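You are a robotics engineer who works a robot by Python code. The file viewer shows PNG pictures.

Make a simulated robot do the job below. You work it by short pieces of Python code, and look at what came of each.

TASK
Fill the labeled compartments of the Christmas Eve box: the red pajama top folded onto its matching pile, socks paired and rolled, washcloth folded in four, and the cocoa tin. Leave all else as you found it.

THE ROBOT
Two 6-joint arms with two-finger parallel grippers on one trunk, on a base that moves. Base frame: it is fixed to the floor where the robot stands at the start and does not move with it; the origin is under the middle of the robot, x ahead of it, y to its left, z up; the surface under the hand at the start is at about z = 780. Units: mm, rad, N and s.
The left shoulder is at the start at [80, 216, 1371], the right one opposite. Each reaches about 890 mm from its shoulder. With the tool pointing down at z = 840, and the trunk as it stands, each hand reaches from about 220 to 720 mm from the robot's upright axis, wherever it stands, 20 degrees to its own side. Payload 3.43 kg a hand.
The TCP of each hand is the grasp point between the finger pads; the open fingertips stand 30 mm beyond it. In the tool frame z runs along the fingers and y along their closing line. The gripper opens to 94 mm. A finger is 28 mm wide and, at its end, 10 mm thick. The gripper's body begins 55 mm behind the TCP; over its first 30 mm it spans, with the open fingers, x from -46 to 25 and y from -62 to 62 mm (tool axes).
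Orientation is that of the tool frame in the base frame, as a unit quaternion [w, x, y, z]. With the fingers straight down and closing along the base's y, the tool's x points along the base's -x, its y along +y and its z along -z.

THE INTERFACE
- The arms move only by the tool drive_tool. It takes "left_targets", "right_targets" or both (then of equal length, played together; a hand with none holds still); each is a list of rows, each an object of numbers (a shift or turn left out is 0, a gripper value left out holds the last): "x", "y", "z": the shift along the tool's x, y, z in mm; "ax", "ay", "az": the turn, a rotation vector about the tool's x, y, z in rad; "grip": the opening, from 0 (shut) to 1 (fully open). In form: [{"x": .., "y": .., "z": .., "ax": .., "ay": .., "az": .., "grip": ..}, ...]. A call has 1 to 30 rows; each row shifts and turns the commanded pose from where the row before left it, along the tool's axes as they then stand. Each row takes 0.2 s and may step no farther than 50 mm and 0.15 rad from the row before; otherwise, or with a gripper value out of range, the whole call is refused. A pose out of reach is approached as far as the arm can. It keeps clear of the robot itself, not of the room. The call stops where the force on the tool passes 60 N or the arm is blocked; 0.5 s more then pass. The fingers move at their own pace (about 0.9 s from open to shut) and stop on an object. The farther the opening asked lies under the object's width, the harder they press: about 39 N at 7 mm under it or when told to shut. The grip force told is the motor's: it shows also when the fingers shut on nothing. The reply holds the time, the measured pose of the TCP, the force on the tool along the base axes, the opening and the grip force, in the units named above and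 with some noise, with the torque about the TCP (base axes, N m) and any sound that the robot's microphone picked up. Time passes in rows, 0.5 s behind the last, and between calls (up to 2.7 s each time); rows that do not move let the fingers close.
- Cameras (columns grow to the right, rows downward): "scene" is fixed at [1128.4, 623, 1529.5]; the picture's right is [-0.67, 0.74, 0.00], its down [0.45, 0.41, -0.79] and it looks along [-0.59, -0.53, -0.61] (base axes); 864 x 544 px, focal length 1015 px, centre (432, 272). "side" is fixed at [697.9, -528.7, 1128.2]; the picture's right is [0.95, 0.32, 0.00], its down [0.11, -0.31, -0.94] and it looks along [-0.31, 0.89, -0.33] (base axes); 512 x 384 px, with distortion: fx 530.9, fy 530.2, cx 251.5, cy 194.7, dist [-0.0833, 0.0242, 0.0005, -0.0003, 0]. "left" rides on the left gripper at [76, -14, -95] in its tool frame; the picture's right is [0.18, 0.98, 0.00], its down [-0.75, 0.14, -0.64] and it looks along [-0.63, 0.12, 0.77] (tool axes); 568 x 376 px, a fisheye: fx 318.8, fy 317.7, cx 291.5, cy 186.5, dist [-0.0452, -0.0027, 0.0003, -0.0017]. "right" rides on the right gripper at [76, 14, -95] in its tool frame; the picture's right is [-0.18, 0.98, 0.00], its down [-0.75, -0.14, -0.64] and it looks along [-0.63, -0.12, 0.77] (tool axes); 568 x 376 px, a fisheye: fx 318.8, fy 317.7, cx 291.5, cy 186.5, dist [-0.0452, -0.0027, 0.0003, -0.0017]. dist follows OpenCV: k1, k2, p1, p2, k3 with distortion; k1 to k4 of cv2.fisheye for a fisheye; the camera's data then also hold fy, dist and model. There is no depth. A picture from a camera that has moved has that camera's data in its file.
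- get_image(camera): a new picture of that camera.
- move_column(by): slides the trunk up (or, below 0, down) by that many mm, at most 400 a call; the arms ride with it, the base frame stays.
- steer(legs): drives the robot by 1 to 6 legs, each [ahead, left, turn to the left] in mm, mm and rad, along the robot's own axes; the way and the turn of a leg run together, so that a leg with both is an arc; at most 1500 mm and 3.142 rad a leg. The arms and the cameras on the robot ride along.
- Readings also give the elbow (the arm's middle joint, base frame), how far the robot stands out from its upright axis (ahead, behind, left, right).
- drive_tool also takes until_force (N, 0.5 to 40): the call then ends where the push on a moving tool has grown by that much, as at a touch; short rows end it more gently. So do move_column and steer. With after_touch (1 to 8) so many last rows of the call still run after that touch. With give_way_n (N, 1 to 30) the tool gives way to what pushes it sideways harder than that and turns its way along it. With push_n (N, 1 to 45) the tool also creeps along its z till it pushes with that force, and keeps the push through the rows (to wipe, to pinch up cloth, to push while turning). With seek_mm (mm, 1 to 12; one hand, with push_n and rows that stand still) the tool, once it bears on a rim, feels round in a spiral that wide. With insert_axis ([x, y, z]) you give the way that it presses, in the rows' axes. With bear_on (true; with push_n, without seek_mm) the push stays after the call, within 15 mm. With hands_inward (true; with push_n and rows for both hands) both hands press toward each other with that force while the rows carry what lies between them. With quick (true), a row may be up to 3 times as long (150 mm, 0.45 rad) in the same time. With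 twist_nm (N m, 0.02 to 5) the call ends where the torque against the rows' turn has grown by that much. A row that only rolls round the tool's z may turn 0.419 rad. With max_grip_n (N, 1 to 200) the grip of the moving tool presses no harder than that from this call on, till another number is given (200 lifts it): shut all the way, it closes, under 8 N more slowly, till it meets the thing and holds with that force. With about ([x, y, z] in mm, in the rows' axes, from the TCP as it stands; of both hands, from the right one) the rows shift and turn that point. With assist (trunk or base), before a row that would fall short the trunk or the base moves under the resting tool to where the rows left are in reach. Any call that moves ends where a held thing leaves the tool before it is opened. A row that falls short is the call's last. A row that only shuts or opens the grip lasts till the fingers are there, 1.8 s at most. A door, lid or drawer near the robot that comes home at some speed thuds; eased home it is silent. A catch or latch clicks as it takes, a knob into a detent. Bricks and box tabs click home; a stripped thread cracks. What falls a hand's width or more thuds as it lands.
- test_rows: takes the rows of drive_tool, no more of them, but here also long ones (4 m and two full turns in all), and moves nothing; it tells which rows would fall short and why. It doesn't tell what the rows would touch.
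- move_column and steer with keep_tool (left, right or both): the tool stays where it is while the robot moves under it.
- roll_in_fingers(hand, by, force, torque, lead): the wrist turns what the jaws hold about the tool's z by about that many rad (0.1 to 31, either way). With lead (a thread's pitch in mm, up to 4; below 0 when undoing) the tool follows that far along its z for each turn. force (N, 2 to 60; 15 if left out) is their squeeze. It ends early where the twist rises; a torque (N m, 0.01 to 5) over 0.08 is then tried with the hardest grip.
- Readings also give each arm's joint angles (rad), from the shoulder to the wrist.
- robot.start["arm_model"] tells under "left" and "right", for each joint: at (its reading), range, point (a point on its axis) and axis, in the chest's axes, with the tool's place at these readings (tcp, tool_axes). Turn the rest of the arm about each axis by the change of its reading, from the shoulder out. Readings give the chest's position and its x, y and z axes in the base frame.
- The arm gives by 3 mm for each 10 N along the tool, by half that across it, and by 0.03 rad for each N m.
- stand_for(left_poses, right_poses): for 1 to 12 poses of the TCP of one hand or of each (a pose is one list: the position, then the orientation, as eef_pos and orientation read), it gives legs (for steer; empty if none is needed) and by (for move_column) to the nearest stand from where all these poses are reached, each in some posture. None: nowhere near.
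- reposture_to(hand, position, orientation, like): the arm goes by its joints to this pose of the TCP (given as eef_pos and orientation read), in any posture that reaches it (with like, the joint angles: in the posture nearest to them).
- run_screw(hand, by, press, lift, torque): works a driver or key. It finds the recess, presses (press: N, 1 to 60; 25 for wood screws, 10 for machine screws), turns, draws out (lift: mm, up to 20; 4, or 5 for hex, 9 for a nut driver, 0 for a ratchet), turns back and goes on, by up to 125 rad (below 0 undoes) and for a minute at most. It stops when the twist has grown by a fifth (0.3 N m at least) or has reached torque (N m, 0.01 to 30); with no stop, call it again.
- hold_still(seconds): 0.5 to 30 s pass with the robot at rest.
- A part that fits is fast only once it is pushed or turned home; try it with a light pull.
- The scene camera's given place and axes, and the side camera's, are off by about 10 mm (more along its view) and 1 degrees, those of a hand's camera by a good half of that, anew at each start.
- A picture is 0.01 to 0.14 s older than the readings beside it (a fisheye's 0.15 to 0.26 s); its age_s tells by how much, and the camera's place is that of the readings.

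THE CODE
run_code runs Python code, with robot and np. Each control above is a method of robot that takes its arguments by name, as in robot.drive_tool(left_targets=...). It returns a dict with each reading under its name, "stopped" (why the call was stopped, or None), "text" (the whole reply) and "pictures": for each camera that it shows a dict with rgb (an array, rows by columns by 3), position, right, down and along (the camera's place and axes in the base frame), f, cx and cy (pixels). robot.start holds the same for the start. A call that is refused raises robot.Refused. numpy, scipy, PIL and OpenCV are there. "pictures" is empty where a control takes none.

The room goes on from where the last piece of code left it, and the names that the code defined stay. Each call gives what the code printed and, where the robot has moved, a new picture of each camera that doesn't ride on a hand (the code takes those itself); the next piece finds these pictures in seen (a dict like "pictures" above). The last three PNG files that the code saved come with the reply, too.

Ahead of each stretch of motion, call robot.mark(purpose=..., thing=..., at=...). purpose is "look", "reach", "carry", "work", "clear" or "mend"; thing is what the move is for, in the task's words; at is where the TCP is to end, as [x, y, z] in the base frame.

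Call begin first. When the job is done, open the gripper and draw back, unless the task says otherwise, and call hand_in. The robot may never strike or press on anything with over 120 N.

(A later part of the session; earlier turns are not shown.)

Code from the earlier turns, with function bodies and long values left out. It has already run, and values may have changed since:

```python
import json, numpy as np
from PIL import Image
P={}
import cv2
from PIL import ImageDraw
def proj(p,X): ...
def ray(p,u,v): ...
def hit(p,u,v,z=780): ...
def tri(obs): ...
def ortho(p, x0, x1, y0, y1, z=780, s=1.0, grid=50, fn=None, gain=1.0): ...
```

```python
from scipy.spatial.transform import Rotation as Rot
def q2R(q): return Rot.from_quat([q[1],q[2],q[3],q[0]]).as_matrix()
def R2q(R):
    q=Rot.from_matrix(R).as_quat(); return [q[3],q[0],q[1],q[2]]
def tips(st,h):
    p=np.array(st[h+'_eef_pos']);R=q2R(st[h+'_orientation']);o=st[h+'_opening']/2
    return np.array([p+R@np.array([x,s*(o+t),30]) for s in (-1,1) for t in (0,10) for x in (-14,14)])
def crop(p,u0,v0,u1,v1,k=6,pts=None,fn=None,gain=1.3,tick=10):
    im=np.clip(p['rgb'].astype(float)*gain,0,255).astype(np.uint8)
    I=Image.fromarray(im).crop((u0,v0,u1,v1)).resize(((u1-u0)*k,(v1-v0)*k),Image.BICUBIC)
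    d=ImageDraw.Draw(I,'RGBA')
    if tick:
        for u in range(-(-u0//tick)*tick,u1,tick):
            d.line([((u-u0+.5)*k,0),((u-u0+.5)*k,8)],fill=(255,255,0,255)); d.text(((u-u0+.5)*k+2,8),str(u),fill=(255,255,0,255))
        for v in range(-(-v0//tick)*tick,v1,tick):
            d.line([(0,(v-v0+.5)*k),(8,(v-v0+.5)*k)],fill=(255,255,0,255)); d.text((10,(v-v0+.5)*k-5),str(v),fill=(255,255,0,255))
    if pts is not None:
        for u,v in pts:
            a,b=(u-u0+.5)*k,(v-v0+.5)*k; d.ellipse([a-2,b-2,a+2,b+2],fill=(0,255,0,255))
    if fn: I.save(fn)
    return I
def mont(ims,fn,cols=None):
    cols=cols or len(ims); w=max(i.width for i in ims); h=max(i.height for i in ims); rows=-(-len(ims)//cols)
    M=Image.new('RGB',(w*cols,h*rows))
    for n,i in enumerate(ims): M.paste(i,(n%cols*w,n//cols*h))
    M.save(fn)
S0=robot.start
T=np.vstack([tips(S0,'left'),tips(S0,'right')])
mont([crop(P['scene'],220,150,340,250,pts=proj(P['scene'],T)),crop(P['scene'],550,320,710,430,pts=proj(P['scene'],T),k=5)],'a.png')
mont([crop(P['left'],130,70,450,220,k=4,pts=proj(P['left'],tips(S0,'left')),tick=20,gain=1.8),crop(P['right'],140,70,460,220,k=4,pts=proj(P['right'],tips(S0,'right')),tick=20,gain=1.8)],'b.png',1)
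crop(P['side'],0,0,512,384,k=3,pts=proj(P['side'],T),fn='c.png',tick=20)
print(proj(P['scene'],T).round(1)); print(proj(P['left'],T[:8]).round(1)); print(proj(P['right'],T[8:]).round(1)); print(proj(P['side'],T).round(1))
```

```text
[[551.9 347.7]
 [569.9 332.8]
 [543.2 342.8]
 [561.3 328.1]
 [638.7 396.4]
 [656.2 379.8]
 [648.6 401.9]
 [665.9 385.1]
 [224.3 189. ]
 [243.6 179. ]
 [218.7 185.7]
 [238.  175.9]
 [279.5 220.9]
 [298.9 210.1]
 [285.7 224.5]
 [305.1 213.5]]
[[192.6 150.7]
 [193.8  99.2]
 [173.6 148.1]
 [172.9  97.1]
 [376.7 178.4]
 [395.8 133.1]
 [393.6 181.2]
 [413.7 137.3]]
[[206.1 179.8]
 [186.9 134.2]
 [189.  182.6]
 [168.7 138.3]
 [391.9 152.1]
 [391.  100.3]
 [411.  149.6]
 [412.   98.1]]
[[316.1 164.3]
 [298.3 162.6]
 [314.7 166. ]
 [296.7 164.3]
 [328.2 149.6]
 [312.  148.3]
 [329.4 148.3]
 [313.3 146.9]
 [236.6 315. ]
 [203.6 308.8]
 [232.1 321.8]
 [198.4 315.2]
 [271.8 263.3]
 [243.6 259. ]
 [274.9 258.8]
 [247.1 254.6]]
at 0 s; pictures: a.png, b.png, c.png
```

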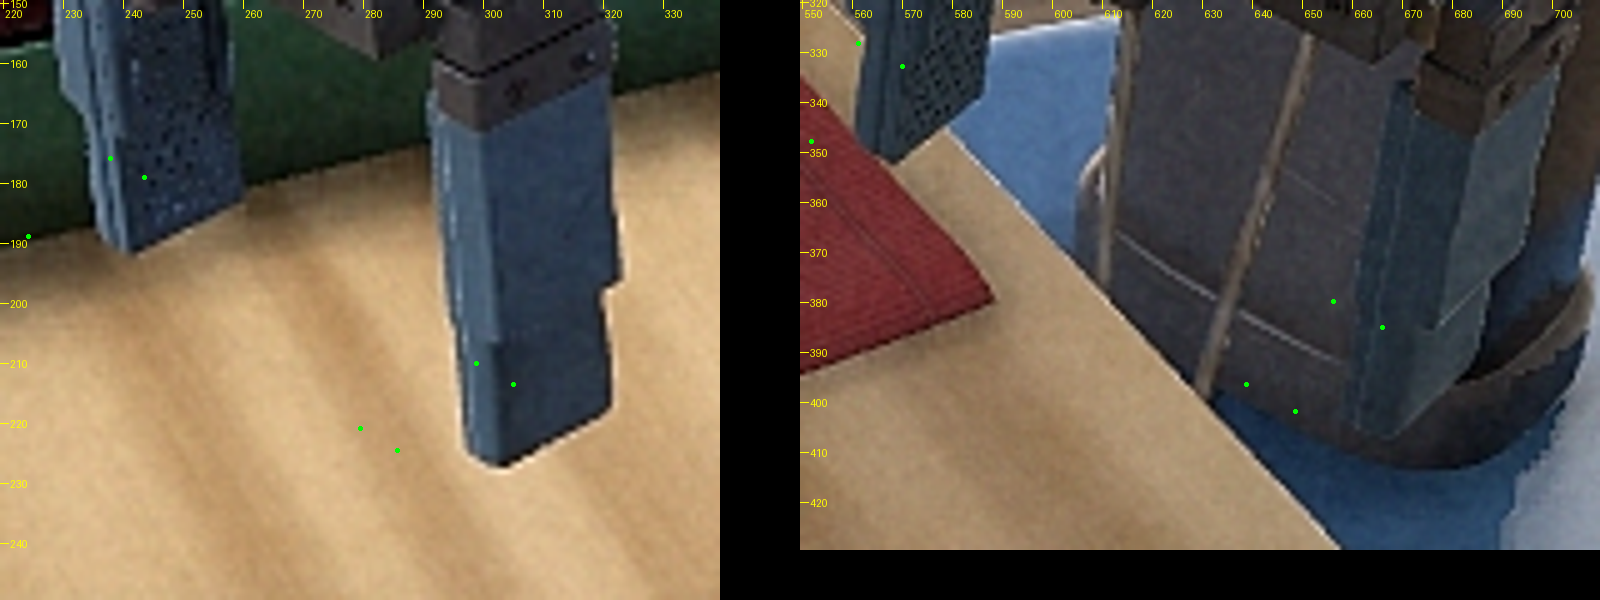

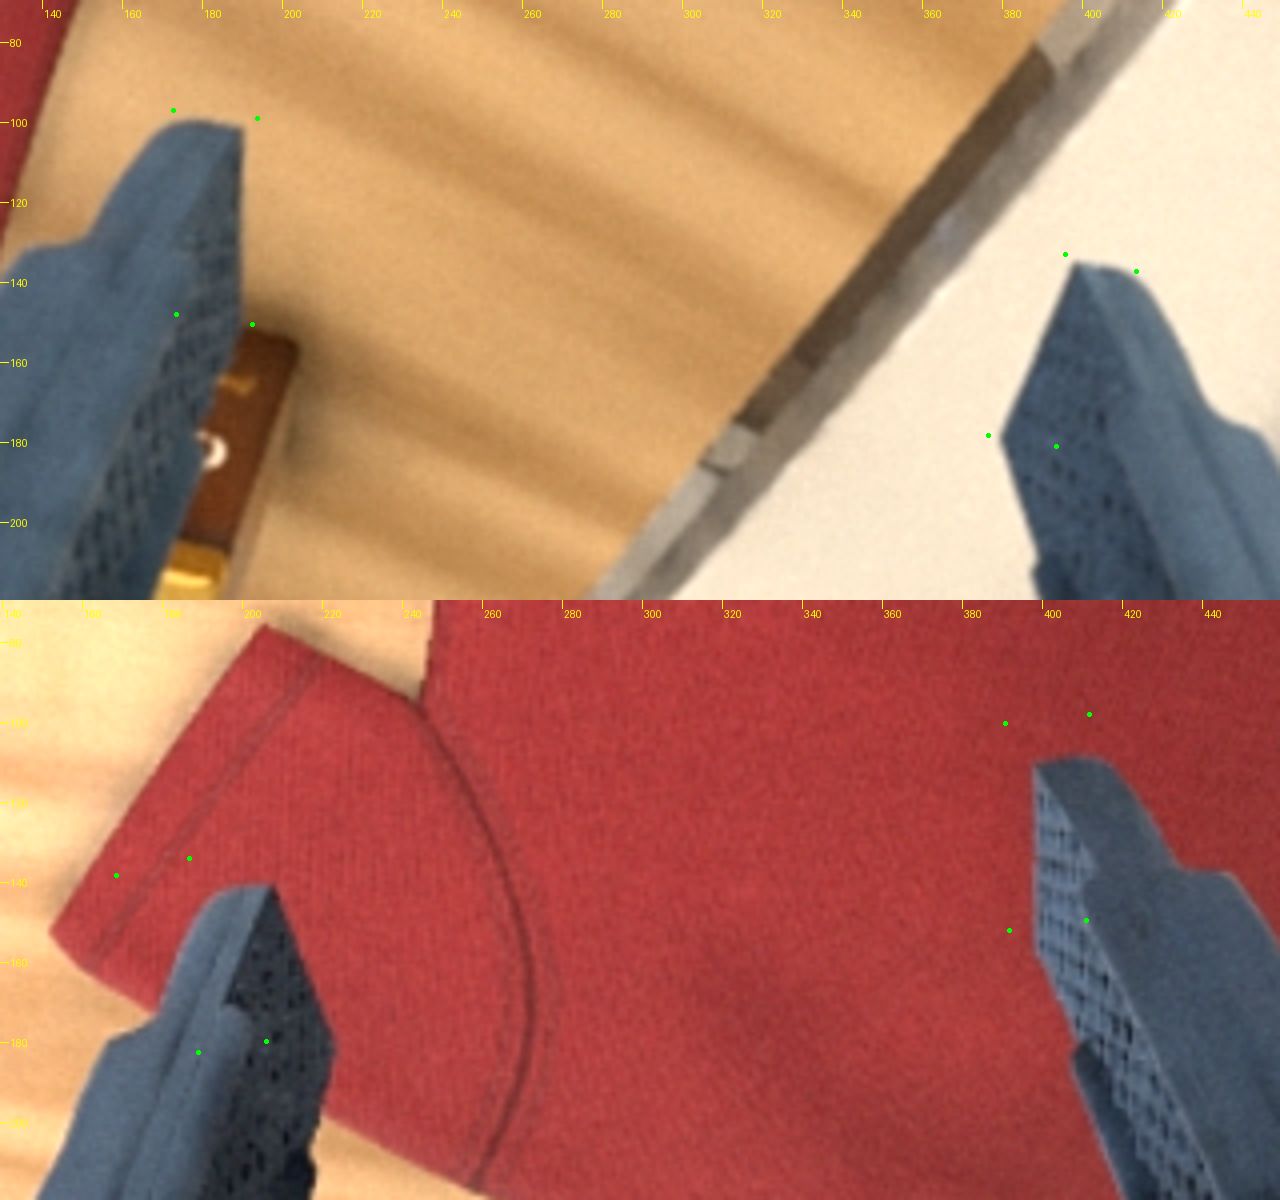

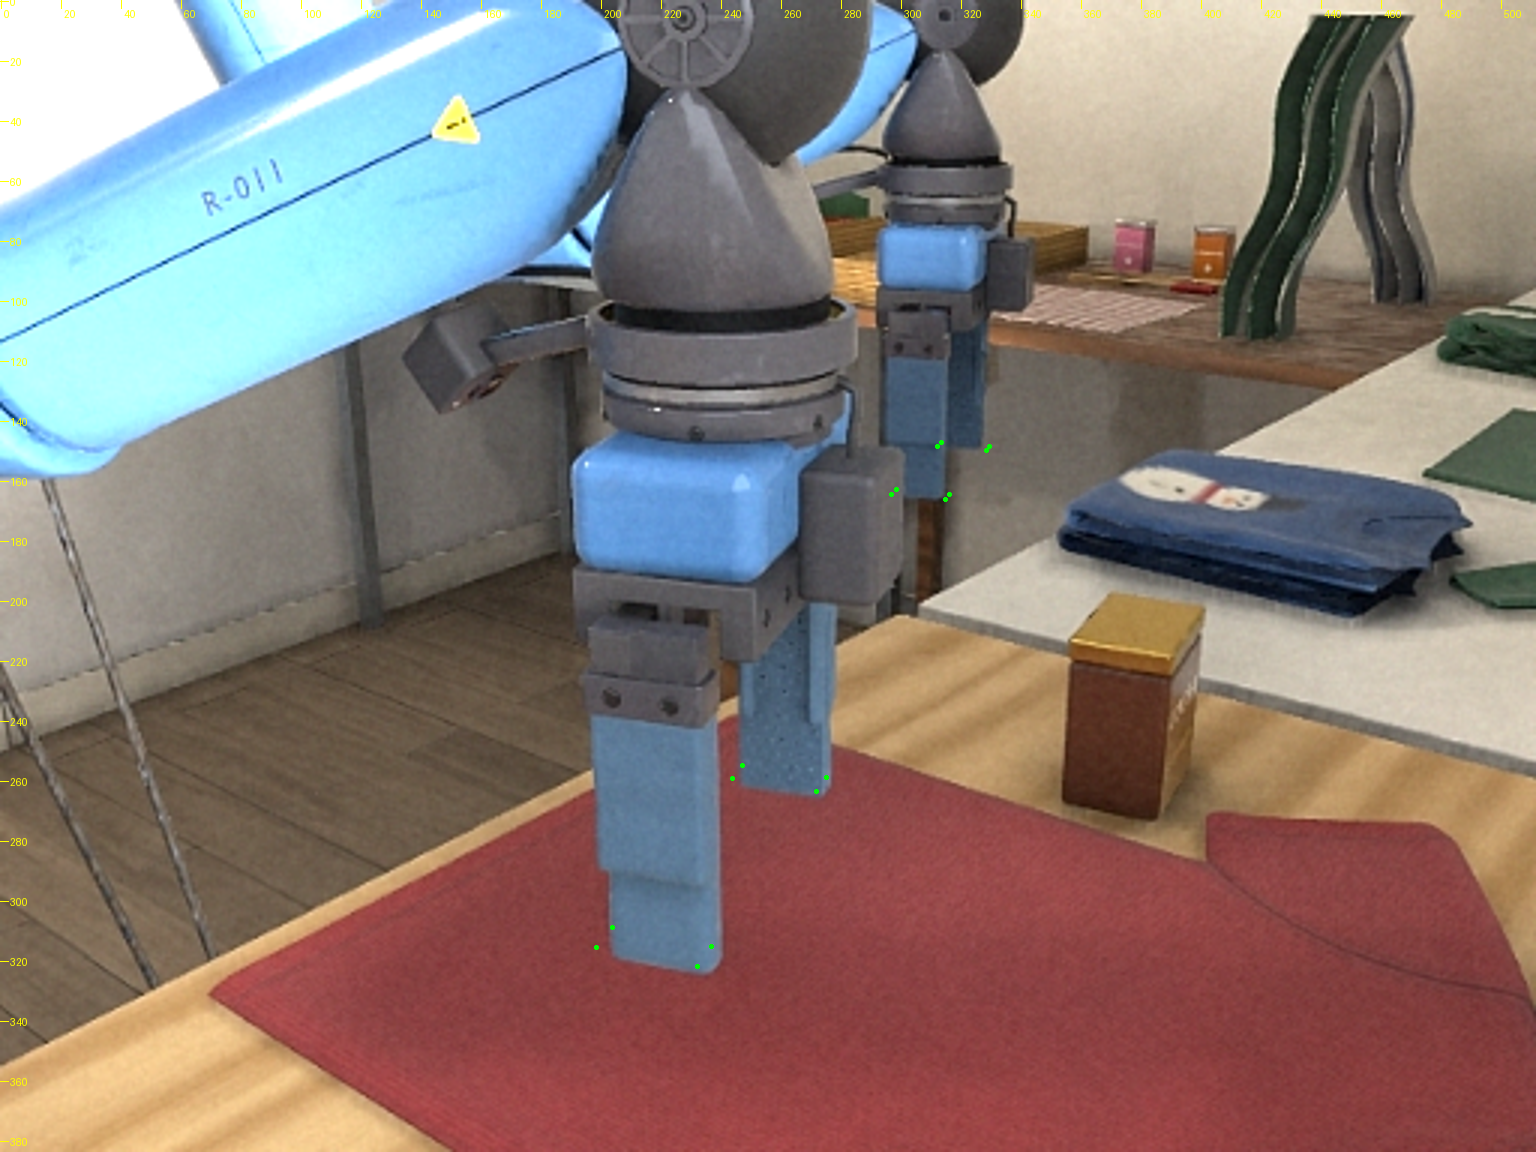

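```python
from scipy.optimize import least_squares
COR={c:np.zeros(6) for c in ['scene','side','left','right']}
def fix(p,c,cor=None):
    e=(COR[c] if cor is None else cor)
    M=np.array([p['right'],p['down'],p['along']]).T
    U,_,Vt=np.linalg.svd(M); M=U@Vt
    q=dict(p); q['position']=np.array(p['position'])+M@e[:3]
    M2=M@Rot.from_rotvec(e[3:]).as_matrix()
    q['right'],q['down'],q['along']=M2.T
    return q
FO=[] # (cam,pic,state,hand,side,outer,xsign,u,v)
def addf(c,p,st,h,L):
    for s,t,x,u,v in L: FO.append((c,p,np.array(st[h+'_eef_pos']),q2R(st[h+'_orientation']),st[h+'_opening'],s,t,x,u,v))
addf('scene',P['scene'],S0,'right',[(-1,0,-1,241.5,192),(-1,0,1,260,182),(1,1,-1,303,228),(1,1,1,321.5,218)])
addf('scene',P['scene'],S0,'left',[(-1,0,-1,568,352.5),(-1,0,1,586.5,338.5),(1,1,-1,667,407.5),(1,1,1,685,391)])
addf('left',P['left'],S0,'left',[(-1,0,-1,189.5,151),(-1,0,1,190.3,101.5),(1,0,-1,379.7,179),(1,0,1,398,135)])
addf('right',P['right'],S0,'right',[(-1,0,-1,203,181.5),(-1,0,1,187.5,140.5),(1,0,-1,398,157.5),(1,0,1,397.6,110.5)])
addf('side',P['side'],S0,'right',[(-1,1,-1,236,324.5),(-1,1,1,203,318.5),(1,0,-1,274,265),(1,0,1,246.5,261.5)])
addf('side',P['side'],S0,'left',[(-1,1,-1,313,165.5),(1,0,-1,326.5,149)])
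PT={ # name:(height over table, obs)
'hemR':(3,[('scene',P['scene'],447,222.7),('side',P['side'],69.5,331)]),
'pitR':(3,[('scene',P['scene'],252,276),('right',P['right'],244,96)]),
'slR':(3,[('scene',P['scene'],253.5,255),('right',P['right'],206,76)]),
'tipR':(3,[('scene',P['scene'],170,251),('right',P['right'],152,152)]),
'slL':(3,[('scene',P['scene'],392,482.5),('side',P['side'],402,271),('right',P['right'],550,155.5)]),
'pitL':(3,[('scene',P['scene'],364,463),('side',P['side'],402,287),('right',P['right'],530,158)]),
'tab':(0,[('scene',P['scene'],717,494),('side',P['side'],299,205),('left',P['left'],417,41)]),
'box':(0,[('scene',P['scene'],126,213.5),('right',P['right'],75,162.5)]),
'boxt':(None,[('scene',P['scene'],120.5,182.5),('right',P['right'],55,186)]),
'wc':(3,[('scene',P['scene'],36,246),('right',P['right'],111,235.5)]),
'neckL':(3,[('scene',P['scene'],140,450),('left',P['left'],48,235)]),
}
ZT=[780,4.]
def BA(verbose=True):
    names=list(PT); cams=list(COR)
    x0=np.concatenate([np.concatenate([COR[c] for c in cams]),[ZT[0],13.5,1.,9.]]+[tri([(fix(p,c),u,v) for c,p,u,v in PT[n][1]])[0] for n in names])
    def res(x,show=False):
        C={c:x[6*i:6*i+6] for i,c in enumerate(cams)}; zt,hw,gap,th=x[24:28]; r=[]
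        for c in cams:
            k=1 if c in('scene','side') else .55
            r+=list(C[c][:3]/(np.array([7,7,14])*k*(1 if k==1 else .6)))+list(C[c][3:]/(.012*k))
        r+=[(zt-ZT[0])/ZT[1],(hw-13.5)/1,(gap-1)/1.5,(th-9)/1.5]
        for c,p,pos,R,o,s,t,xs,u,v in FO:
            e=proj(fix(p,c,C[c]),pos+R@np.array([xs*hw,s*(o/2+gap+t*th),30]))-[u,v]; r+=list(e/1.0)
            if show: print(c,e.round(1),end='; ')
        for i,n in enumerate(names):
            X=x[28+3*i:31+3*i]
            if PT[n][0] is not None: r.append((X[2]-zt-PT[n][0])/2)
            if show: print('\n',n,X.round(1),end=' ')
            for c,p,u,v in PT[n][1]:
                e=proj(fix(p,c,C[c]),X)-[u,v]; r+=list(e/1.2)
                if show: print(c,e.round(1),end=' ')
        return np.array(r)
    s=least_squares(res,x0,loss='soft_l1',x_scale='jac')
    if verbose: res(s.x,True)
    for i,c in enumerate(cams): COR[c]=s.x[6*i:6*i+6].copy()
    print('\n',{c:COR[c].round(3).tolist() for c in cams},s.x[24:28])
BA()
```

```text
scene [-0.7 -1.6]; scene [-0.4 -1.1]; scene [ 0.3 -0.9]; scene [ 0.6 -1.3]; scene [0.5 0.2]; scene [-0.5 -0.1]; scene [-0.   1.4]; scene [-1.2  1.8]; left [-0.2 -0.5]; left [-0.3 -0.2]; left [ 0.1 -0.3]; left [0.3 0.6]; right [3.5 2. ]; right [0.9 0.1]; right [-0.9 -0.2]; right [-0.4 -2. ]; side [-0.2  0.2]; side [0.1 0.3]; side [-0.2 -0.6]; side [-0.  -0.9]; side [0.  0.4]; side [-0.3 -0.2]; 
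 hemR [ 324.4 -103.2  780.9] scene [-0. -1.] side [ 0.4 -0.1] 
 pitR [ 573.7 -194.3  784. ] scene [-0.7  0.1] right [ 0.1 -0.5] 
 slR [ 548.1 -220.9  785.9] scene [0.1 1.5] right [-0.4 -0.1] 
 tipR [ 611.  -303.7  783.7] scene [0.9 1.7] right [-0.9  0.6] 
 slL [685.4 151.5 782.6] scene [ 0.4 -0.7] side [0.9 2.1] right [1.  0.2] 
 pitL [686.3 113.7 781.3] scene [-0.1 -0.3] side [-0.2  0.1] right [0.5 0.5] 
 tab [481.1 384.3 777.3] scene [ 0.8 -0.8] side [-0.1 -0. ] left [-0.5  0.7] 
 box [ 600.3 -416.8  781.9] scene [-0.1  1.4] right [-0.6 -0.2] 
 boxt [ 598.1 -416.8  828.9] scene [0.4 1.1] right [-0.9  0.5] 
 wc [ 719.7 -432.   786.2] scene [-0.2  0.9] right [-0.4 -0.5] 
 neckL [825.  -58.6 782.4] scene [-0.1 -0.6] left [0.9 0.2] 
 {'scene': [-14.894, -0.069, -0.338, 0.005, -0.003, -0.012], 'side': [-3.358, -5.443, -3.35, -0.005, 0.006, 0.017], 'left': [-0.288, -0.506, -2.24, -0.002, 0.002, 0.002], 'right': [-0.301, -2.299, -3.98, -0.0, -0.007, -0.01]} [780.19287828  13.63435311   2.37593446   6.84775162]
at 0 s; pictures: none, as the robot has not moved
```

```python
FO[:]=[f for f in FO if f[0]!='right']
addf('right',P['right'],S0,'right',[(-1,0,-1,223.3,181.5),(-1,0,1,207.5,140.5),(1,0,-1,398,157.5),(1,0,1,397.6,110.5)])
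BA()
ps=fix(P['scene'],'scene')
a=hit(ps,717,494);b=hit(ps,383,137)
print(a,b,np.degrees(np.arctan2(-(a-b)[0],(a-b)[1])))
a=hit(ps,588.5,380,783);b=hit(ps,447,222.7,783)
print(a,b,np.degrees(np.arctan2(-(a-b)[0],(a-b)[1])))
```

```text
scene [-0.1 -0.1]; scene [0.2 0.4]; scene [-0.2 -0.2]; scene [ 0.2 -0.7]; scene [ 0.8 -0. ]; scene [-0.  -0.3]; scene [-0.1  0.5]; scene [-1.   0.8]; left [0.2 0.2]; left [ 0.  -0.6]; left [-0.4  0.2]; left [ 0.1 -0.1]; side [-0.1  0.2]; side [0.2 0.2]; side [-0.3 -0.3]; side [-0.1 -0.7]; side [0.1 0.3]; side [-0.4 -0. ]; right [-0.1  0.4]; right [-0.4  0.2]; right [ 0.1 -1. ]; right [0.2 0.4]; 
 hemR [ 326.7 -104.3  780.9] scene [-0.2 -0.4] side [ 0.1 -0.4] 
 pitR [ 570.4 -200.1  782.1] scene [-0.7 -0.5] right [ 0.4 -0.3] 
 slR [ 543.9 -227.9  783.4] scene [0.3 0.6] right [-0.3  0.1] 
 tipR [ 607.5 -312.1  782.4] scene [0.6 0.4] right [-0.4  0.5] 
 slL [685.3 153.2 784.1] scene [ 0.4 -0.2] side [1.  1.2] right [ 0.1 -0.3] 
 pitL [686.1 115.  782.4] scene [-0.1  0.2] side [-0.2 -0.6] right [-0.3 -0.1] 
 tab [482.8 383.  777.4] scene [ 0.3 -0.8] side [0.3 0.2] left [-0.   0.4] 
 box [ 596.  -428.2  780. ] scene [-0.1  0.1] right [-0.  -0.2] 
 boxt [ 593.9 -428.2  827.4] scene [-0.1 -0.2] right [ 0.2 -0.1] 
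 wc [ 716.8 -442.7  784.3] scene [-0.4  0.2] right [ 0.1 -0.9] 
 neckL [823.5 -58.7 782.3] scene [0.1 0. ] left [-0.1  0.2] 
 {'scene': [-0.428, 3.974, 4.443, 0.008, -0.016, -0.007], 'side': [-5.647, -4.417, -1.055, -0.005, 0.009, 0.011], 'left': [0.374, -1.19, 2.356, -0.002, -0.002, 0.002], 'right': [-5.939, 0.253, -12.868, 0.009, -0.006, -0.003]} [7.79558129e+02 1.35510394e+01 6.24327434e-01 9.36658586e+00]
[486.04599201 384.06074484 780.        ] [ 226.0035584  -322.76256319  780.        ] -20.19872149273126
[444.48448369 205.57641834 783.        ] [ 329.34663842 -101.58093998  783.        ] -20.54849525835685
at 0 s; pictures: none, as the robot has not moved
```

```python
TH=np.radians(-20.3)
RT=Rot.from_euler('z',TH).as_matrix()
def W(t): return RT@np.asarray(t,float)      # table -> base
def Tb(w): return RT.T@np.asarray(w,float)   # base -> table
def tcam(p,c):
    q=fix(p,c)
    for k in ('position','right','down','along'): q[k]=RT.T@q[k]
    q['name']=c; q['raw']=p
    return q
def pic(c):
    return tcam(robot.get_image(camera=c)['pictures'][c],c)
C0={c:tcam(P[c],c) for c in P}
ortho(C0['scene'],280,1000,-700,600,z=782,s=1.3,fn='a.png',gain=1.3)
crop(C0['scene'],40,0,400,230,k=4,fn='b.png',tick=20,gain=1.6)
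sc=C0['scene']
for n,(u,v,z) in dict(hemR=(447,222.7,783),hemL=(588.5,380,783),pitR=(252,276,783),pitL=(364,463,783),slR=(253.5,255,783),slL=(392,482.5,783),tipR=(170,251,783),neckR=(116.5,383,783),neckL=(140,450,783),shR=(135,323,783),shL=(208,497,783),
   b1=(126,213.5,780),b2=(382.5,151,780),b1t=(120.5,182.5,828),b2t=(381.5,120.5,828),b3t=(54,45.5,828),d1=(87,104.5,828),d2=(140,94,828),d3=(182,167,828),d4=(174,28,828),d5=(209,78,828)).items():
    print(n,hit(sc,u,v,z).round(0))
# guy wires
print(sc['position'],C0['side']['position'])
```

```text
hemR [344.  19. 783.]
hemL [346. 347. 783.]
pitR [604.  13. 783.]
pitL [604. 346. 783.]
slR [589. -27. 783.]
slL [590. 381. 783.]
tipR [679. -82. 783.]
neckR [792. 126. 783.]
neckL [793. 231. 783.]
shR [751.  36. 783.]
shL [750. 319. 783.]
b1 [ 707. -195.  780.]
b2 [ 341. -188.  780.]
b1t [ 706. -194.  828.]
b2t [ 340. -190.  828.]
b3t [ 706. -656.  828.]
d1 [ 700. -428.  828.]
d2 [ 624. -426.  828.]
d3 [ 625. -195.  828.]
d4 [ 516. -634.  828.]
d5 [ 518. -430.  828.]
[ 842.0515489   974.63148413 1523.6382577 ] [ 833.30466502 -256.94193036 1132.71699762]
at 0 s; pictures: a.png, b.png
```

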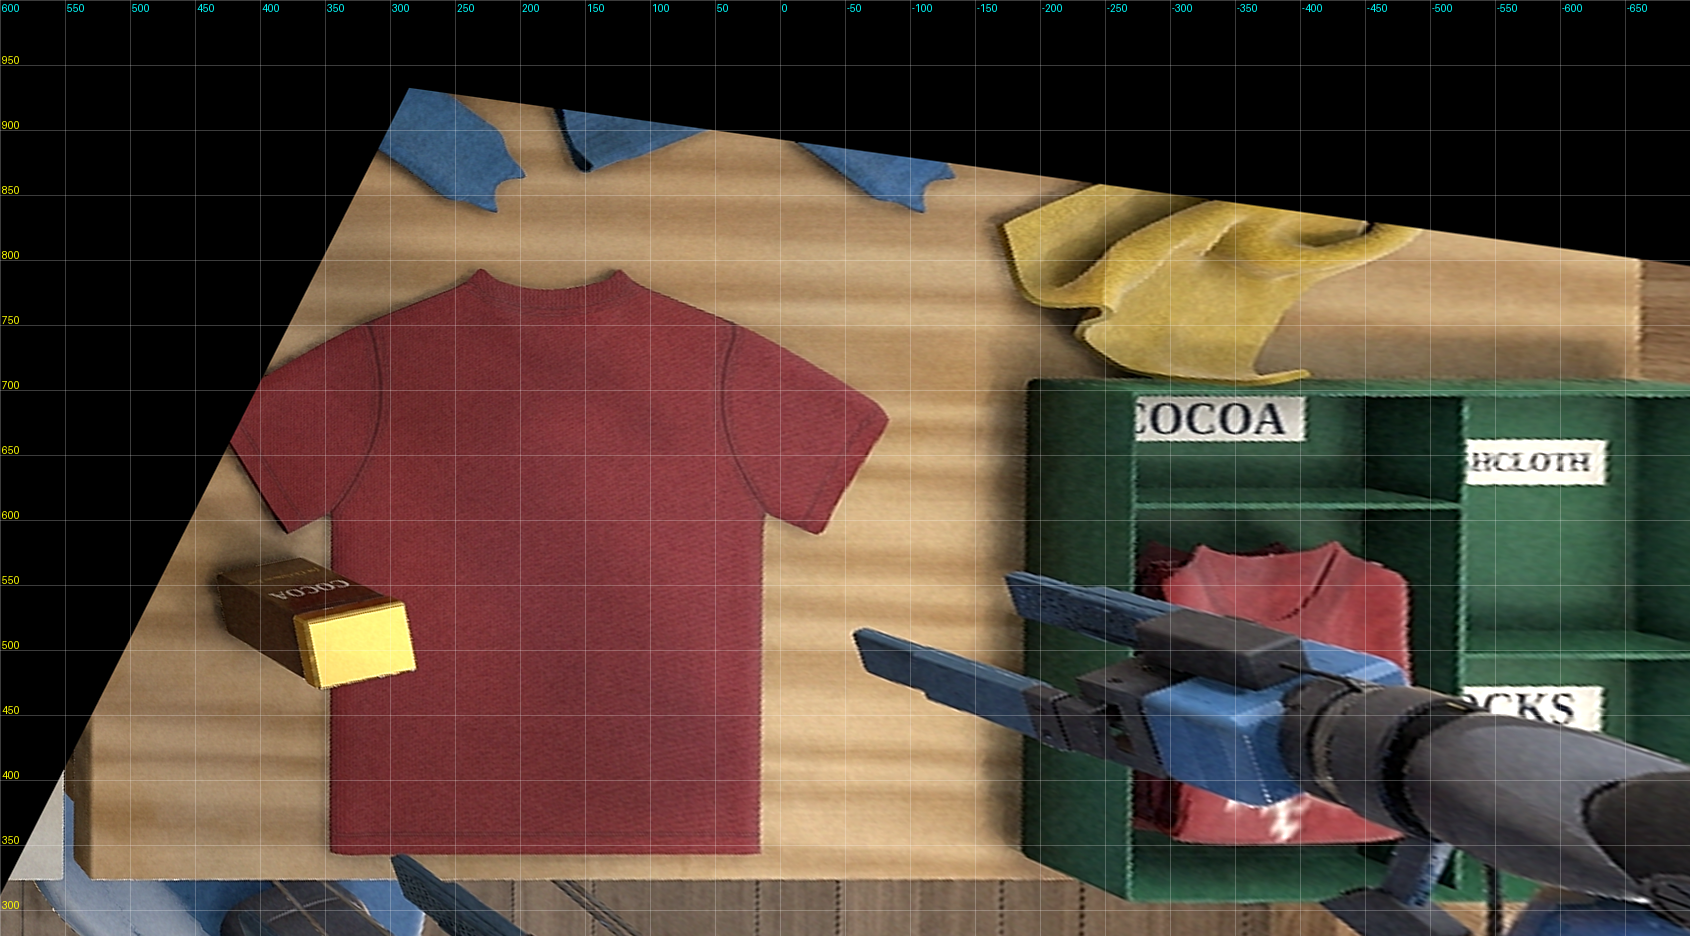

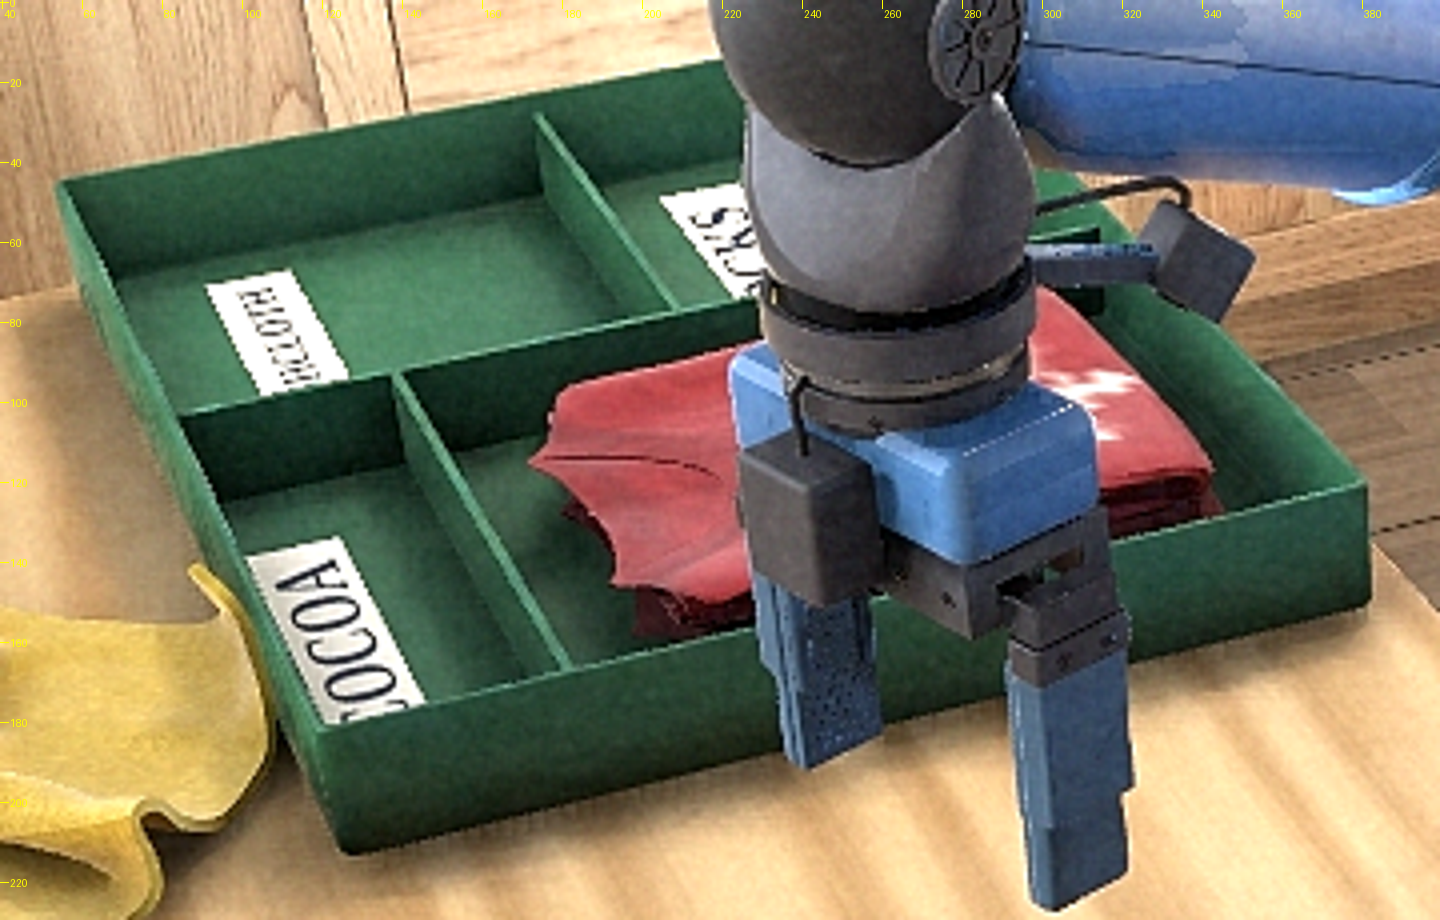

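```python
for z in (815,822,830):
    print(z,[hit(sc,u,v,z).round(0)[:2].tolist() for u,v in [(172,114.5),(193,144),(342,116),(302,73),(181,95),(215,150)]])
print(tri([(sc,193,144),(C0['right'],1,84)]))
crop(sc,480,0,864,544,k=2,fn='a.png',tick=20,gain=1.8)
ps=fix(P['scene'],'scene'); pd=fix(P['side'],'side')
for z in (100,150,200,250,300): print(z,hit(ps,745,418,z).round(0),hit(ps,760,480,z).round(0),hit(ps,680,413,z).round(0))
def plane(p,a,b):
    n=np.cross(ray(p,*a),ray(p,*b)); n/=np.linalg.norm(n); return n,n@p['position']
for A in [((521,278),(584,0)),((527,282),(600,0))]:
  for B in [((15,160),(70,318)),((0,224),(50,329))]:
    n1,d1=plane(ps,*A); n2,d2=plane(pd,*B)
    print([np.linalg.solve(np.array([n1,n2,[0,0,1]]),[d1,d2,z]).round(0).tolist() for z in (200,780,1300)])
```

```text
815 [[594.0, -367.0], [591.0, -270.0], [376.0, -250.0], [378.0, -407.0], [566.0, -421.0], [568.0, -240.0]]
822 [[596.0, -354.0], [593.0, -258.0], [381.0, -238.0], [383.0, -393.0], [568.0, -407.0], [571.0, -228.0]]
830 [[599.0, -338.0], [596.0, -244.0], [386.0, -224.0], [388.0, -377.0], [572.0, -391.0], [574.0, -215.0]]
(array([ 588.94723805, -273.42651485,  810.36040404]), [2.470271275616114, 2.470271275616304])
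100 [-305.  108.  100.] [-183.  207.  100.] [-231.    8.  100.]
150 [-255.  126.  150.] [-137.  221.  150.] [-183.   30.  150.]
200 [-204.  144.  200.] [-91. 236. 200.] [-136.   51.  200.]
250 [-154.  162.  250.] [-45. 251. 250.] [-88.  73. 250.]
300 [-104.  180.  300.] [  1. 265. 300.] [-40.  94. 300.]
[[386.0, -27.0, 200.0], [250.0, -23.0, 780.0], [128.0, -19.0, 1300.0]]
[[401.0, -18.0, 200.0], [219.0, -41.0, 780.0], [56.0, -62.0, 1300.0]]
[[389.0, -29.0, 200.0], [242.0, -15.0, 780.0], [110.0, -1.0, 1300.0]]
[[404.0, -20.0, 200.0], [210.0, -33.0, 780.0], [35.0, -45.0, 1300.0]]
at 0 s; pictures: a.png
```

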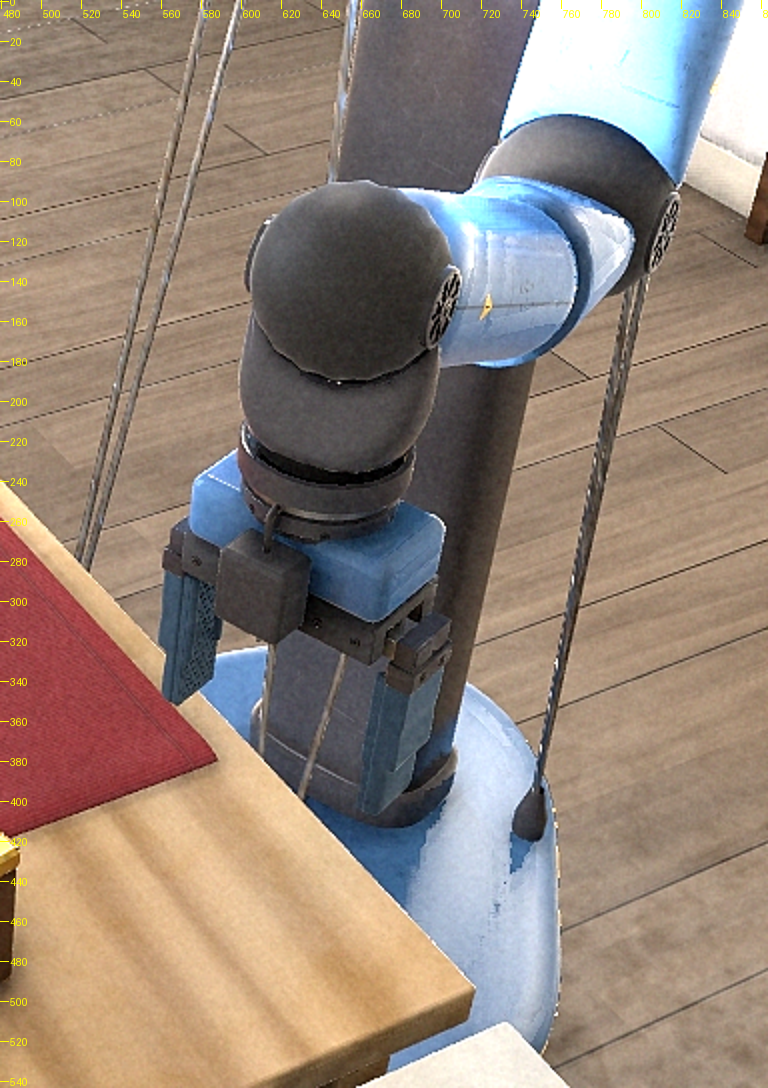

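```python
for A in [((610.5,378),(615,322)),((631,398),(651,327))]:
  for B in [((15,160),(70,318)),((0,224),(50,329))]:
    n1,d1=plane(ps,*A); n2,d2=plane(pd,*B)
    print([np.linalg.solve(np.array([n1,n2,[0,0,1]]),[d1,d2,z]).round(0).tolist() for z in (200,780,1300)])
# mirror symmetry: right pair seen by scene, left pair seen by scene / side
M=np.array([1,-1,1])
for A in [((521,278),(579,0)),((527,282),(596,0))]:
  for B in [((15,160),(70,318)),((0,224),(50,329))]:
    n1,d1=plane(ps,*A); n2,d2=plane(pd,*B)
    print('mir',[np.linalg.solve(np.array([n1*M,n2,[0,0,1]]),[d1,d2,z]).round(0).tolist() for z in (200,780,1300)])
```

```text
[[228.0, 127.0, 200.0], [166.0, 59.0, 780.0], [111.0, -2.0, 1300.0]]
[[226.0, 125.0, 200.0], [127.0, 34.0, 780.0], [38.0, -47.0, 1300.0]]
[[240.0, 115.0, 200.0], [112.0, 112.0, 780.0], [-4.0, 109.0, 1300.0]]
[[239.0, 115.0, 200.0], [59.0, 89.0, 780.0], [-102.0, 67.0, 1300.0]]
mir [[260.0, 96.0, 200.0], [117.0, 107.0, 780.0], [-11.0, 117.0, 1300.0]]
mir [[266.0, 92.0, 200.0], [-221.0, 317.0, 780.0], [-658.0, 519.0, 1300.0]]
mir [[256.0, 100.0, 200.0], [163.0, 62.0, 780.0], [81.0, 27.0, 1300.0]]
mir [[258.0, 99.0, 200.0], [-89.0, 209.0, 780.0], [-400.0, 309.0, 1300.0]]
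at 0 s; pictures: none, as the robot has not moved
```

```python
AM=robot.start['arm_model']
ST=dict(robot.start)
def fk(h,q):
    m=AM[h]; R=np.eye(3); t=np.zeros(3); pts=[]
    for i in range(7):
        p=np.array(m['point'][i]); pts.append(R@p+t)
        if i==2: continue
        Ri=Rot.from_rotvec(np.array(m['axis'][i])/np.linalg.norm(m['axis'][i])*(q[i]-m['at'][i])).as_matrix()
        t=t+R@(p-Ri@p); R=R@Ri
    return R@np.array(m['tcp'])+t, R@np.array(m['tool_axes']).T, np.array(pts)
IDX=[0,1,3,4,5,6]
def ik(h,p,R,base,q0=None):
    # base=(u,v,heading,chest z) in table axes
    Rb=Rot.from_euler('z',base[2]).as_matrix(); o=np.array([base[0],base[1],base[3]])
    pc=Rb.T@(np.asarray(p,float)-o); Rc=Rb.T@R
    m=AM[h]; lo=np.array([m['range'][i][0] for i in IDX]); hi=np.array([m['range'][i][1] for i in IDX])
    q=np.array(m['at'] if q0 is None else q0,float)
    def res(x):
        q[IDX]=x; a,b,_=fk(h,q); return np.concatenate([a-pc,200*Rot.from_matrix(Rc.T@b).as_rotvec()])
    s=least_squares(res,np.clip(q[IDX],lo+1e-3,hi-1e-3),bounds=(lo,hi),max_nfev=40)
    q[IDX]=s.x; pts=fk(h,q)[2]@Rb.T+o
    return q.copy(),float(np.linalg.norm(s.fun)),pts
def caps(pts,p,R):
    L=[]
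    for a,b,r in [(pts[1],pts[3],58),(pts[3],pts[5],50),(pts[5],p-95*R[:,2],46)]:
        L+=[(a+(b-a)*t,r) for t in np.linspace(0,1,9)]
    L+=[(p+R@np.array([-8,y,z]),32) for y in(-32,0,32) for z in(-75,-100)]
    L+=[(p+R@np.array([80,0,-100]),25),(p,22)]
    return L
def clear(A,B):
    a=np.array([x[0] for x in A]);b=np.array([x[0] for x in B])
    return (np.linalg.norm(a[:,None]-b[None],axis=2)-np.array([x[1] for x in A])[:,None]-np.array([x[1] for x in B])[None]).min()
R0=np.diag([-1.,1,-1])
def ori(yaw=0,lean=0,toward=0):
    # fingers down, closing along v turned by yaw (deg); then the fingers point by lean (deg) toward the heading 'toward' (deg)
    t=np.radians(toward); ax=np.array([np.sin(t),-np.cos(t),0])
    return Rot.from_rotvec(ax*np.radians(lean)).as_matrix()@Rot.from_euler('z',np.radians(yaw)).as_matrix()@R0
def tip(p,R): return np.asarray(p,float)-30*R[:,2]   # TCP for a fingertip place
def check(base,Lp,Rp,show=True):
    ql=qr=None; out=[]
    base=(base[0],base[1],np.radians(base[2]),base[3])
    for a,b in zip(Lp,Rp):
        s='';A=B=None
        if a is not None: ql,el,pl=ik('left',a[0],a[1],base,ql); A=caps(pl,a[0],a[1]); s+=f'L err {el:.0f} q {ql[IDX].round(2)} elb {pl[3].round(0)} '
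        if b is not None: qr,er,pr=ik('right',b[0],b[1],base,qr); B=caps(pr,b[0],b[1]); s+=f'R err {er:.0f} q {qr[IDX].round(2)} elb {pr[3].round(0)} '
        if A and B: s+=f'clear {clear(A,B):.0f}'
        print(s)
def T(p,R): return (tip(p,R),R)
print(ori(0,30,0)[:,2])
Lp=[T((362,330,780),ori()),T((362,266,850),ori()),T((362,198,790),ori(0,25,90))]
Rp=[T((675,420,780),ori()),T((675,266,920),ori()),T((675,110,790),ori(0,25,90))]
for b in [(80,205,20.3,1371),(80,205,20.3,1310),(90,190,25,1310),(90,190,20.3,1290),(80,230,20.3,1330)]:
    print(b); check(b,Lp,Rp)
```

```text
[ 0.5        0.        -0.8660254]
(80, 205, 20.3, 1371)
L err 0 q [-0.71 -0.15  1.86  0.   -1.71  0.36] elb [  62.  441. 1007.] R err 5 q [-0.36  0.92  0.22 -0.   -1.13  0.72] elb [ 464.  235. 1183.] clear 105
L err 0 q [-0.89 -0.05  1.98  0.   -1.93  0.54] elb [  96.  425. 1007.] R err 94 q [-0.13  1.18  0.03 -0.   -1.55  0.49] elb [ 538.  193. 1266.] clear 147
L err 0 q [-1.23  0.23  1.38 -0.29 -1.94  0.81] elb [ 157.  343. 1027.] R err 76 q [ 0.42  0.9   0.03  0.52 -1.29 -0.36] elb [ 535.    9. 1174.] clear 145
(80, 205, 20.3, 1310)
L err 0 q [-0.71 -0.13  2.04  0.   -1.9   0.36] elb [ 69. 439. 946.] R err 0 q [-0.36  0.76  0.74 -0.   -1.5   0.72] elb [ 439.  213. 1074.] clear 44
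L err 21 q [-0.89 -0.05  2.15  0.   -2.01  0.54] elb [ 95. 426. 946.] R err 28 q [-0.13  0.48  1.63 -0.   -2.01  0.49] elb [ 408.  125. 1007.] clear 29
L err 25 q [-1.23  0.2   1.58 -0.33 -2.01  0.75] elb [149. 353. 962.] R err 0 q [ 0.4   0.26  1.54  0.45 -1.79  0.06] elb [357.  25. 969.] clear -21
(90, 190, 25, 1310)
L err 0 q [-0.73 -0.12  2.03  0.   -1.9   0.3 ] elb [ 63. 421. 946.] R err 0 q [-0.31  0.69  0.88 -0.   -1.57  0.75] elb [ 442.  204. 1053.] clear 47
L err 21 q [-0.92 -0.05  2.15  0.   -2.01  0.48] elb [ 87. 411. 946.] R err 35 q [-0.08  0.42  1.72 -0.   -2.01  0.51] elb [410. 117. 994.] clear 35
L err 23 q [-1.27  0.18  1.61 -0.34 -2.01  0.71] elb [139. 344. 960.] R err 0 q [ 0.48  0.19  1.63  0.45 -1.81  0.07] elb [358.  24. 961.] clear -23
(90, 190, 20.3, 1290)
L err 0 q [-0.67 -0.16  2.13  0.   -1.97  0.32] elb [ 70. 426. 927.] R err 0 q [-0.39  0.76  0.8  -0.   -1.57  0.75] elb [ 443.  204. 1054.] clear 47
L err 32 q [-0.87 -0.11  2.25  0.   -2.01  0.51] elb [ 88. 421. 926.] R err 39 q [-0.17  0.48  1.67 -0.   -2.01  0.52] elb [414. 116. 986.] clear 36
L err 40 q [-1.22  0.12  1.73 -0.35 -2.01  0.72] elb [142. 359. 935.] R err 0 q [ 0.37  0.24  1.63  0.45 -1.84  0.12] elb [360.  14. 947.] clear -4
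(80, 230, 20.3, 1330)
L err 0 q [-0.79 -0.12  1.96  0.   -1.84  0.43] elb [ 75. 462. 966.] R err 0 q [-0.33  0.7   0.79 -0.   -1.49  0.69] elb [ 432.  221. 1077.] clear 36
L err 9 q [-0.96 -0.    2.05  0.   -2.01  0.6 ] elb [109. 440. 968.] R err 21 q [-0.09  0.44  1.64 -0.   -2.01  0.44] elb [ 401.  136. 1019.] clear 20
L err 10 q [-1.26  0.28  1.43 -0.3  -2.01  0.82] elb [163. 354. 992.] R err 0 q [ 0.45  0.26  1.47  0.44 -1.76 -0.02] elb [357.  43. 989.] clear -48
at 0 s; pictures: none, as the robot has not moved
```

```python
def _geo(h):
    m=AM[h]; P_=np.array(m['point']); S,E,Wr=P_[1],P_[3],P_[5]
    rad=lambda a,b:(np.hypot(*(b-a)[:2]),(b-a)[2])
    u=rad(S,E); f=rad(E,Wr)
    return dict(S=S,l1=np.hypot(*u),l2=np.hypot(*f),a1=np.arctan2(u[0],-u[1]),a2=np.arctan2(f[0],-f[1]),lt=np.linalg.norm(np.array(m['tcp'])-Wr))
G={h:_geo(h) for h in AM}; print(G)
def aik(h,p,R,base):
    g=G[h]; m=AM[h]; c,s=np.cos(base[2]),np.sin(base[2]); Rb=np.array([[c,-s,0],[s,c,0],[0,0,1]]); o=np.array([base[0],base[1],base[3]])
    S=Rb@g['S']+o; w=np.asarray(p,float)-g['lt']*R[:,2]; d=w-S; r=np.hypot(d[0],d[1]); D=np.linalg.norm(d)
    e=np.array([d[0]/r,d[1]/r,0]); yaw=(np.arctan2(e[1],e[0])-base[2]+np.pi)%(2*np.pi)-np.pi
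    l1,l2=g['l1'],g['l2']; Dc=min(D,l1+l2-.01)
    flex=np.arccos(np.clip((Dc*Dc-l1*l1-l2*l2)/(2*l1*l2),-1,1)); b=np.arctan2(r,-d[2])
    a1=b-np.arctan2(l2*np.sin(flex),l1+l2*np.cos(flex)); a2=a1+flex
    Z=np.array([0,0,1.]); E=S+l1*(np.sin(a1)*e-np.cos(a1)*Z); f=np.sin(a2)*e-np.cos(a2)*Z
    q2=a1-g['a1']+m['at'][1]; q4=flex-(g['a2']-g['a1'])+m['at'][3]
    off=(m['at'][1]+m['at'][3])-g['a2']; fa=np.sin(a2+off)*e-np.cos(a2+off)*Z
    q6=np.arccos(np.clip(fa@R[:,2],-1,1))
    n=np.cross(fa,R[:,2]); n/=max(np.linalg.norm(n),1e-9)
    q7=np.arctan2(np.cross(n,R[:,1])@R[:,2],n@R[:,1])
    marg=min((l1+l2-D)/100,2.007-q6,2.566-q4,1.8675-abs(yaw),q2+1.15,3.0-abs(q7))
    return dict(m=marg,D=D,yaw=yaw,q2=q2,q4=q4,q6=q6,q7=q7,pts=np.array([S,S,S,E,E,w,w]))
def ev(base,Lp,Rp,show=False):
    b=(base[0],base[1],np.radians(base[2]),base[3]); mm=9;cc=999
    for a,c in zip(Lp,Rp):
        A=B=None;s=''
        if a is not None: l=aik('left',a[0],a[1],b); A=caps(l['pts'],*a); mm=min(mm,l['m']); s+='L '+' '.join(f'{k} {v:.2f}' for k,v in l.items() if k!='pts')+f" e{l['pts'][3].round(0)} | "
        if c is not None: r=aik('right',c[0],c[1],b); B=caps(r['pts'],*c); mm=min(mm,r['m']); s+='R '+' '.join(f'{k} {v:.2f}' for k,v in r.items() if k!='pts')+f" e{r['pts'][3].round(0)} | "
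        if A and B: k=clear(A,B); cc=min(cc,k); s+=f'clear {k:.0f}'
        if show: print(s)
    return mm,cc
def search(Lp,Rp,us,vs,hs,zs,n=8):
    out=[]
    for u in us:
        for v in vs:
            for h in hs:
                for z in zs:
                    m,c=ev((u,v,h,z),Lp,Rp); out.append((round(min(m/.1,c/40),2),round(m,2),round(c),u,v,h,z))
    out.sort(reverse=True)
    for o in out[:n]: print(o)
ev((0,0,20.3,1371.2),[(Tb(S0['left_eef_pos']),RT.T@q2R(S0['left_orientation']))],[(Tb(S0['right_eef_pos']),RT.T@q2R(S0['right_orientation']))],True)
Lp=[T((362,330,780),ori()),T((362,266,850),ori(0,10,0)),T((362,198,790),ori(0,25,70))]
Rp=[T((675,420,780),ori()),T((675,266,920),ori(0,10,30)),T((675,110,790),ori(0,25,90))]
search(Lp,Rp,[40,60,80,100],range(100,260,30),[10,20,30,40],[1290,1330,1371,1410])
```

```text
{'left': {'S': array([7.970e+01, 2.156e+02, 2.000e-01]), 'l1': np.float64(364.21946680538645), 'l2': np.float64(319.69787299886747), 'a1': np.float64(0.41365766062551307), 'a2': np.float64(1.8918962778949044), 'lt': np.float64(205.00012195118322)}, 'right': {'S': array([ 7.970e+01, -2.157e+02,  2.000e-01]), 'l1': np.float64(364.2631191872161), 'l2': np.float64(319.7539835561083), 'a1': np.float64(0.49868690906479374), 'a2': np.float64(1.8470046504441484), 'lt': np.float64(205.00002439024246)}}
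L m 0.00 D 507.19 yaw 0.16 q2 0.31 q4 1.69 q6 2.01 q7 0.16 e[ 128.  302. 1038.] | R m 0.05 D 535.67 yaw 0.14 q2 0.40 q4 1.56 q6 1.96 q7 0.14 e[ 303.  -92. 1052.] | clear 308
(np.float64(0.27), np.float64(0.09), 11, 100, 100, 40, 1371)
(np.float64(0.21), np.float64(0.04), 9, 60, 100, 40, 1330)
(np.float64(0.2), np.float64(0.02), 11, 80, 130, 30, 1330)
(np.float64(0.18), np.float64(0.02), 11, 100, 130, 30, 1330)
(np.float64(0.12), np.float64(0.01), 9, 80, 100, 40, 1330)
(np.float64(-0.05), np.float64(0.06), -2, 100, 130, 40, 1410)
(np.float64(-0.1), np.float64(-0.01), 10, 100, 100, 40, 1330)
(np.float64(-0.21), np.float64(-0.02), 10, 100, 160, 20, 1330)
at 0 s; pictures: none, as the robot has not moved
```

```python
hemL=[T((362,330,780),ori()),T((362,266,850),ori(0,10,0)),T((362,198,795),ori(0,0,0))]
slvL=[T((675,420,780),ori()),T((675,266,920),ori(0,15,0)),T((675,110,800),ori(0,10,0))]
hemR=[T((362,29,780),ori()),T((362,93,850),ori(0,10,0)),T((362,161,800),ori(0,0,0))]
slvR=[T((675,-61,780),ori()),T((675,93,920),ori(0,15,0)),T((675,249,805),ori(0,10,0))]
Z=[1290,1330,1371,1410]
print('left fold, right far');search(hemL,slvL,[40,70,95],range(70,260,30),[10,20,30,40],Z,5)
print('left fold, left far');search(slvL,hemL,[40,70,95],range(190,460,30),[0,-10,-20,-30,-40],Z,5)
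print('right fold, left far');search(slvR,hemR,[40,70,95],range(100,290,30),[-10,-20,-30,-40],Z,5)
print('right fold, right far');search(hemR,slvR,[40,70,95],range(-100,170,30),[0,10,20,30,40],Z,5)
```

```text
left fold, right far
(np.float64(1.38), np.float64(0.14), 58, 95, 130, 40, 1371)
(np.float64(1.0), np.float64(0.1), 54, 70, 130, 40, 1371)
(np.float64(0.96), np.float64(0.13), 38, 95, 160, 40, 1371)
(np.float64(0.95), np.float64(0.2), 38, 95, 160, 40, 1410)
(np.float64(0.95), np.float64(0.09), 56, 95, 160, 30, 1371)
left fold, left far
(np.float64(1.66), np.float64(0.17), 67, 95, 400, -30, 1371)
(np.float64(1.62), np.float64(0.18), 65, 70, 430, -40, 1371)
(np.float64(1.56), np.float64(0.25), 63, 95, 400, -40, 1410)
(np.float64(1.55), np.float64(0.2), 62, 95, 370, -30, 1410)
(np.float64(1.53), np.float64(0.15), 84, 95, 430, -40, 1410)
right fold, left far
(np.float64(1.32), np.float64(0.14), 53, 95, 220, -40, 1371)
(np.float64(1.27), np.float64(0.15), 51, 95, 190, -30, 1371)
(np.float64(1.22), np.float64(0.15), 49, 70, 220, -40, 1371)
(np.float64(1.15), np.float64(0.12), 72, 95, 250, -40, 1371)
(np.float64(0.82), np.float64(0.13), 33, 95, 190, -40, 1371)
right fold, right far
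(np.float64(1.88), np.float64(0.19), 80, 95, -70, 40, 1410)
(np.float64(1.62), np.float64(0.16), 80, 95, -100, 40, 1371)
(np.float64(1.6), np.float64(0.17), 64, 95, -40, 30, 1371)
(np.float64(1.56), np.float64(0.17), 62, 70, -70, 40, 1371)
(np.float64(1.55), np.float64(0.25), 62, 95, -40, 40, 1410)
at 0 s; pictures: none, as the robot has not moved
```

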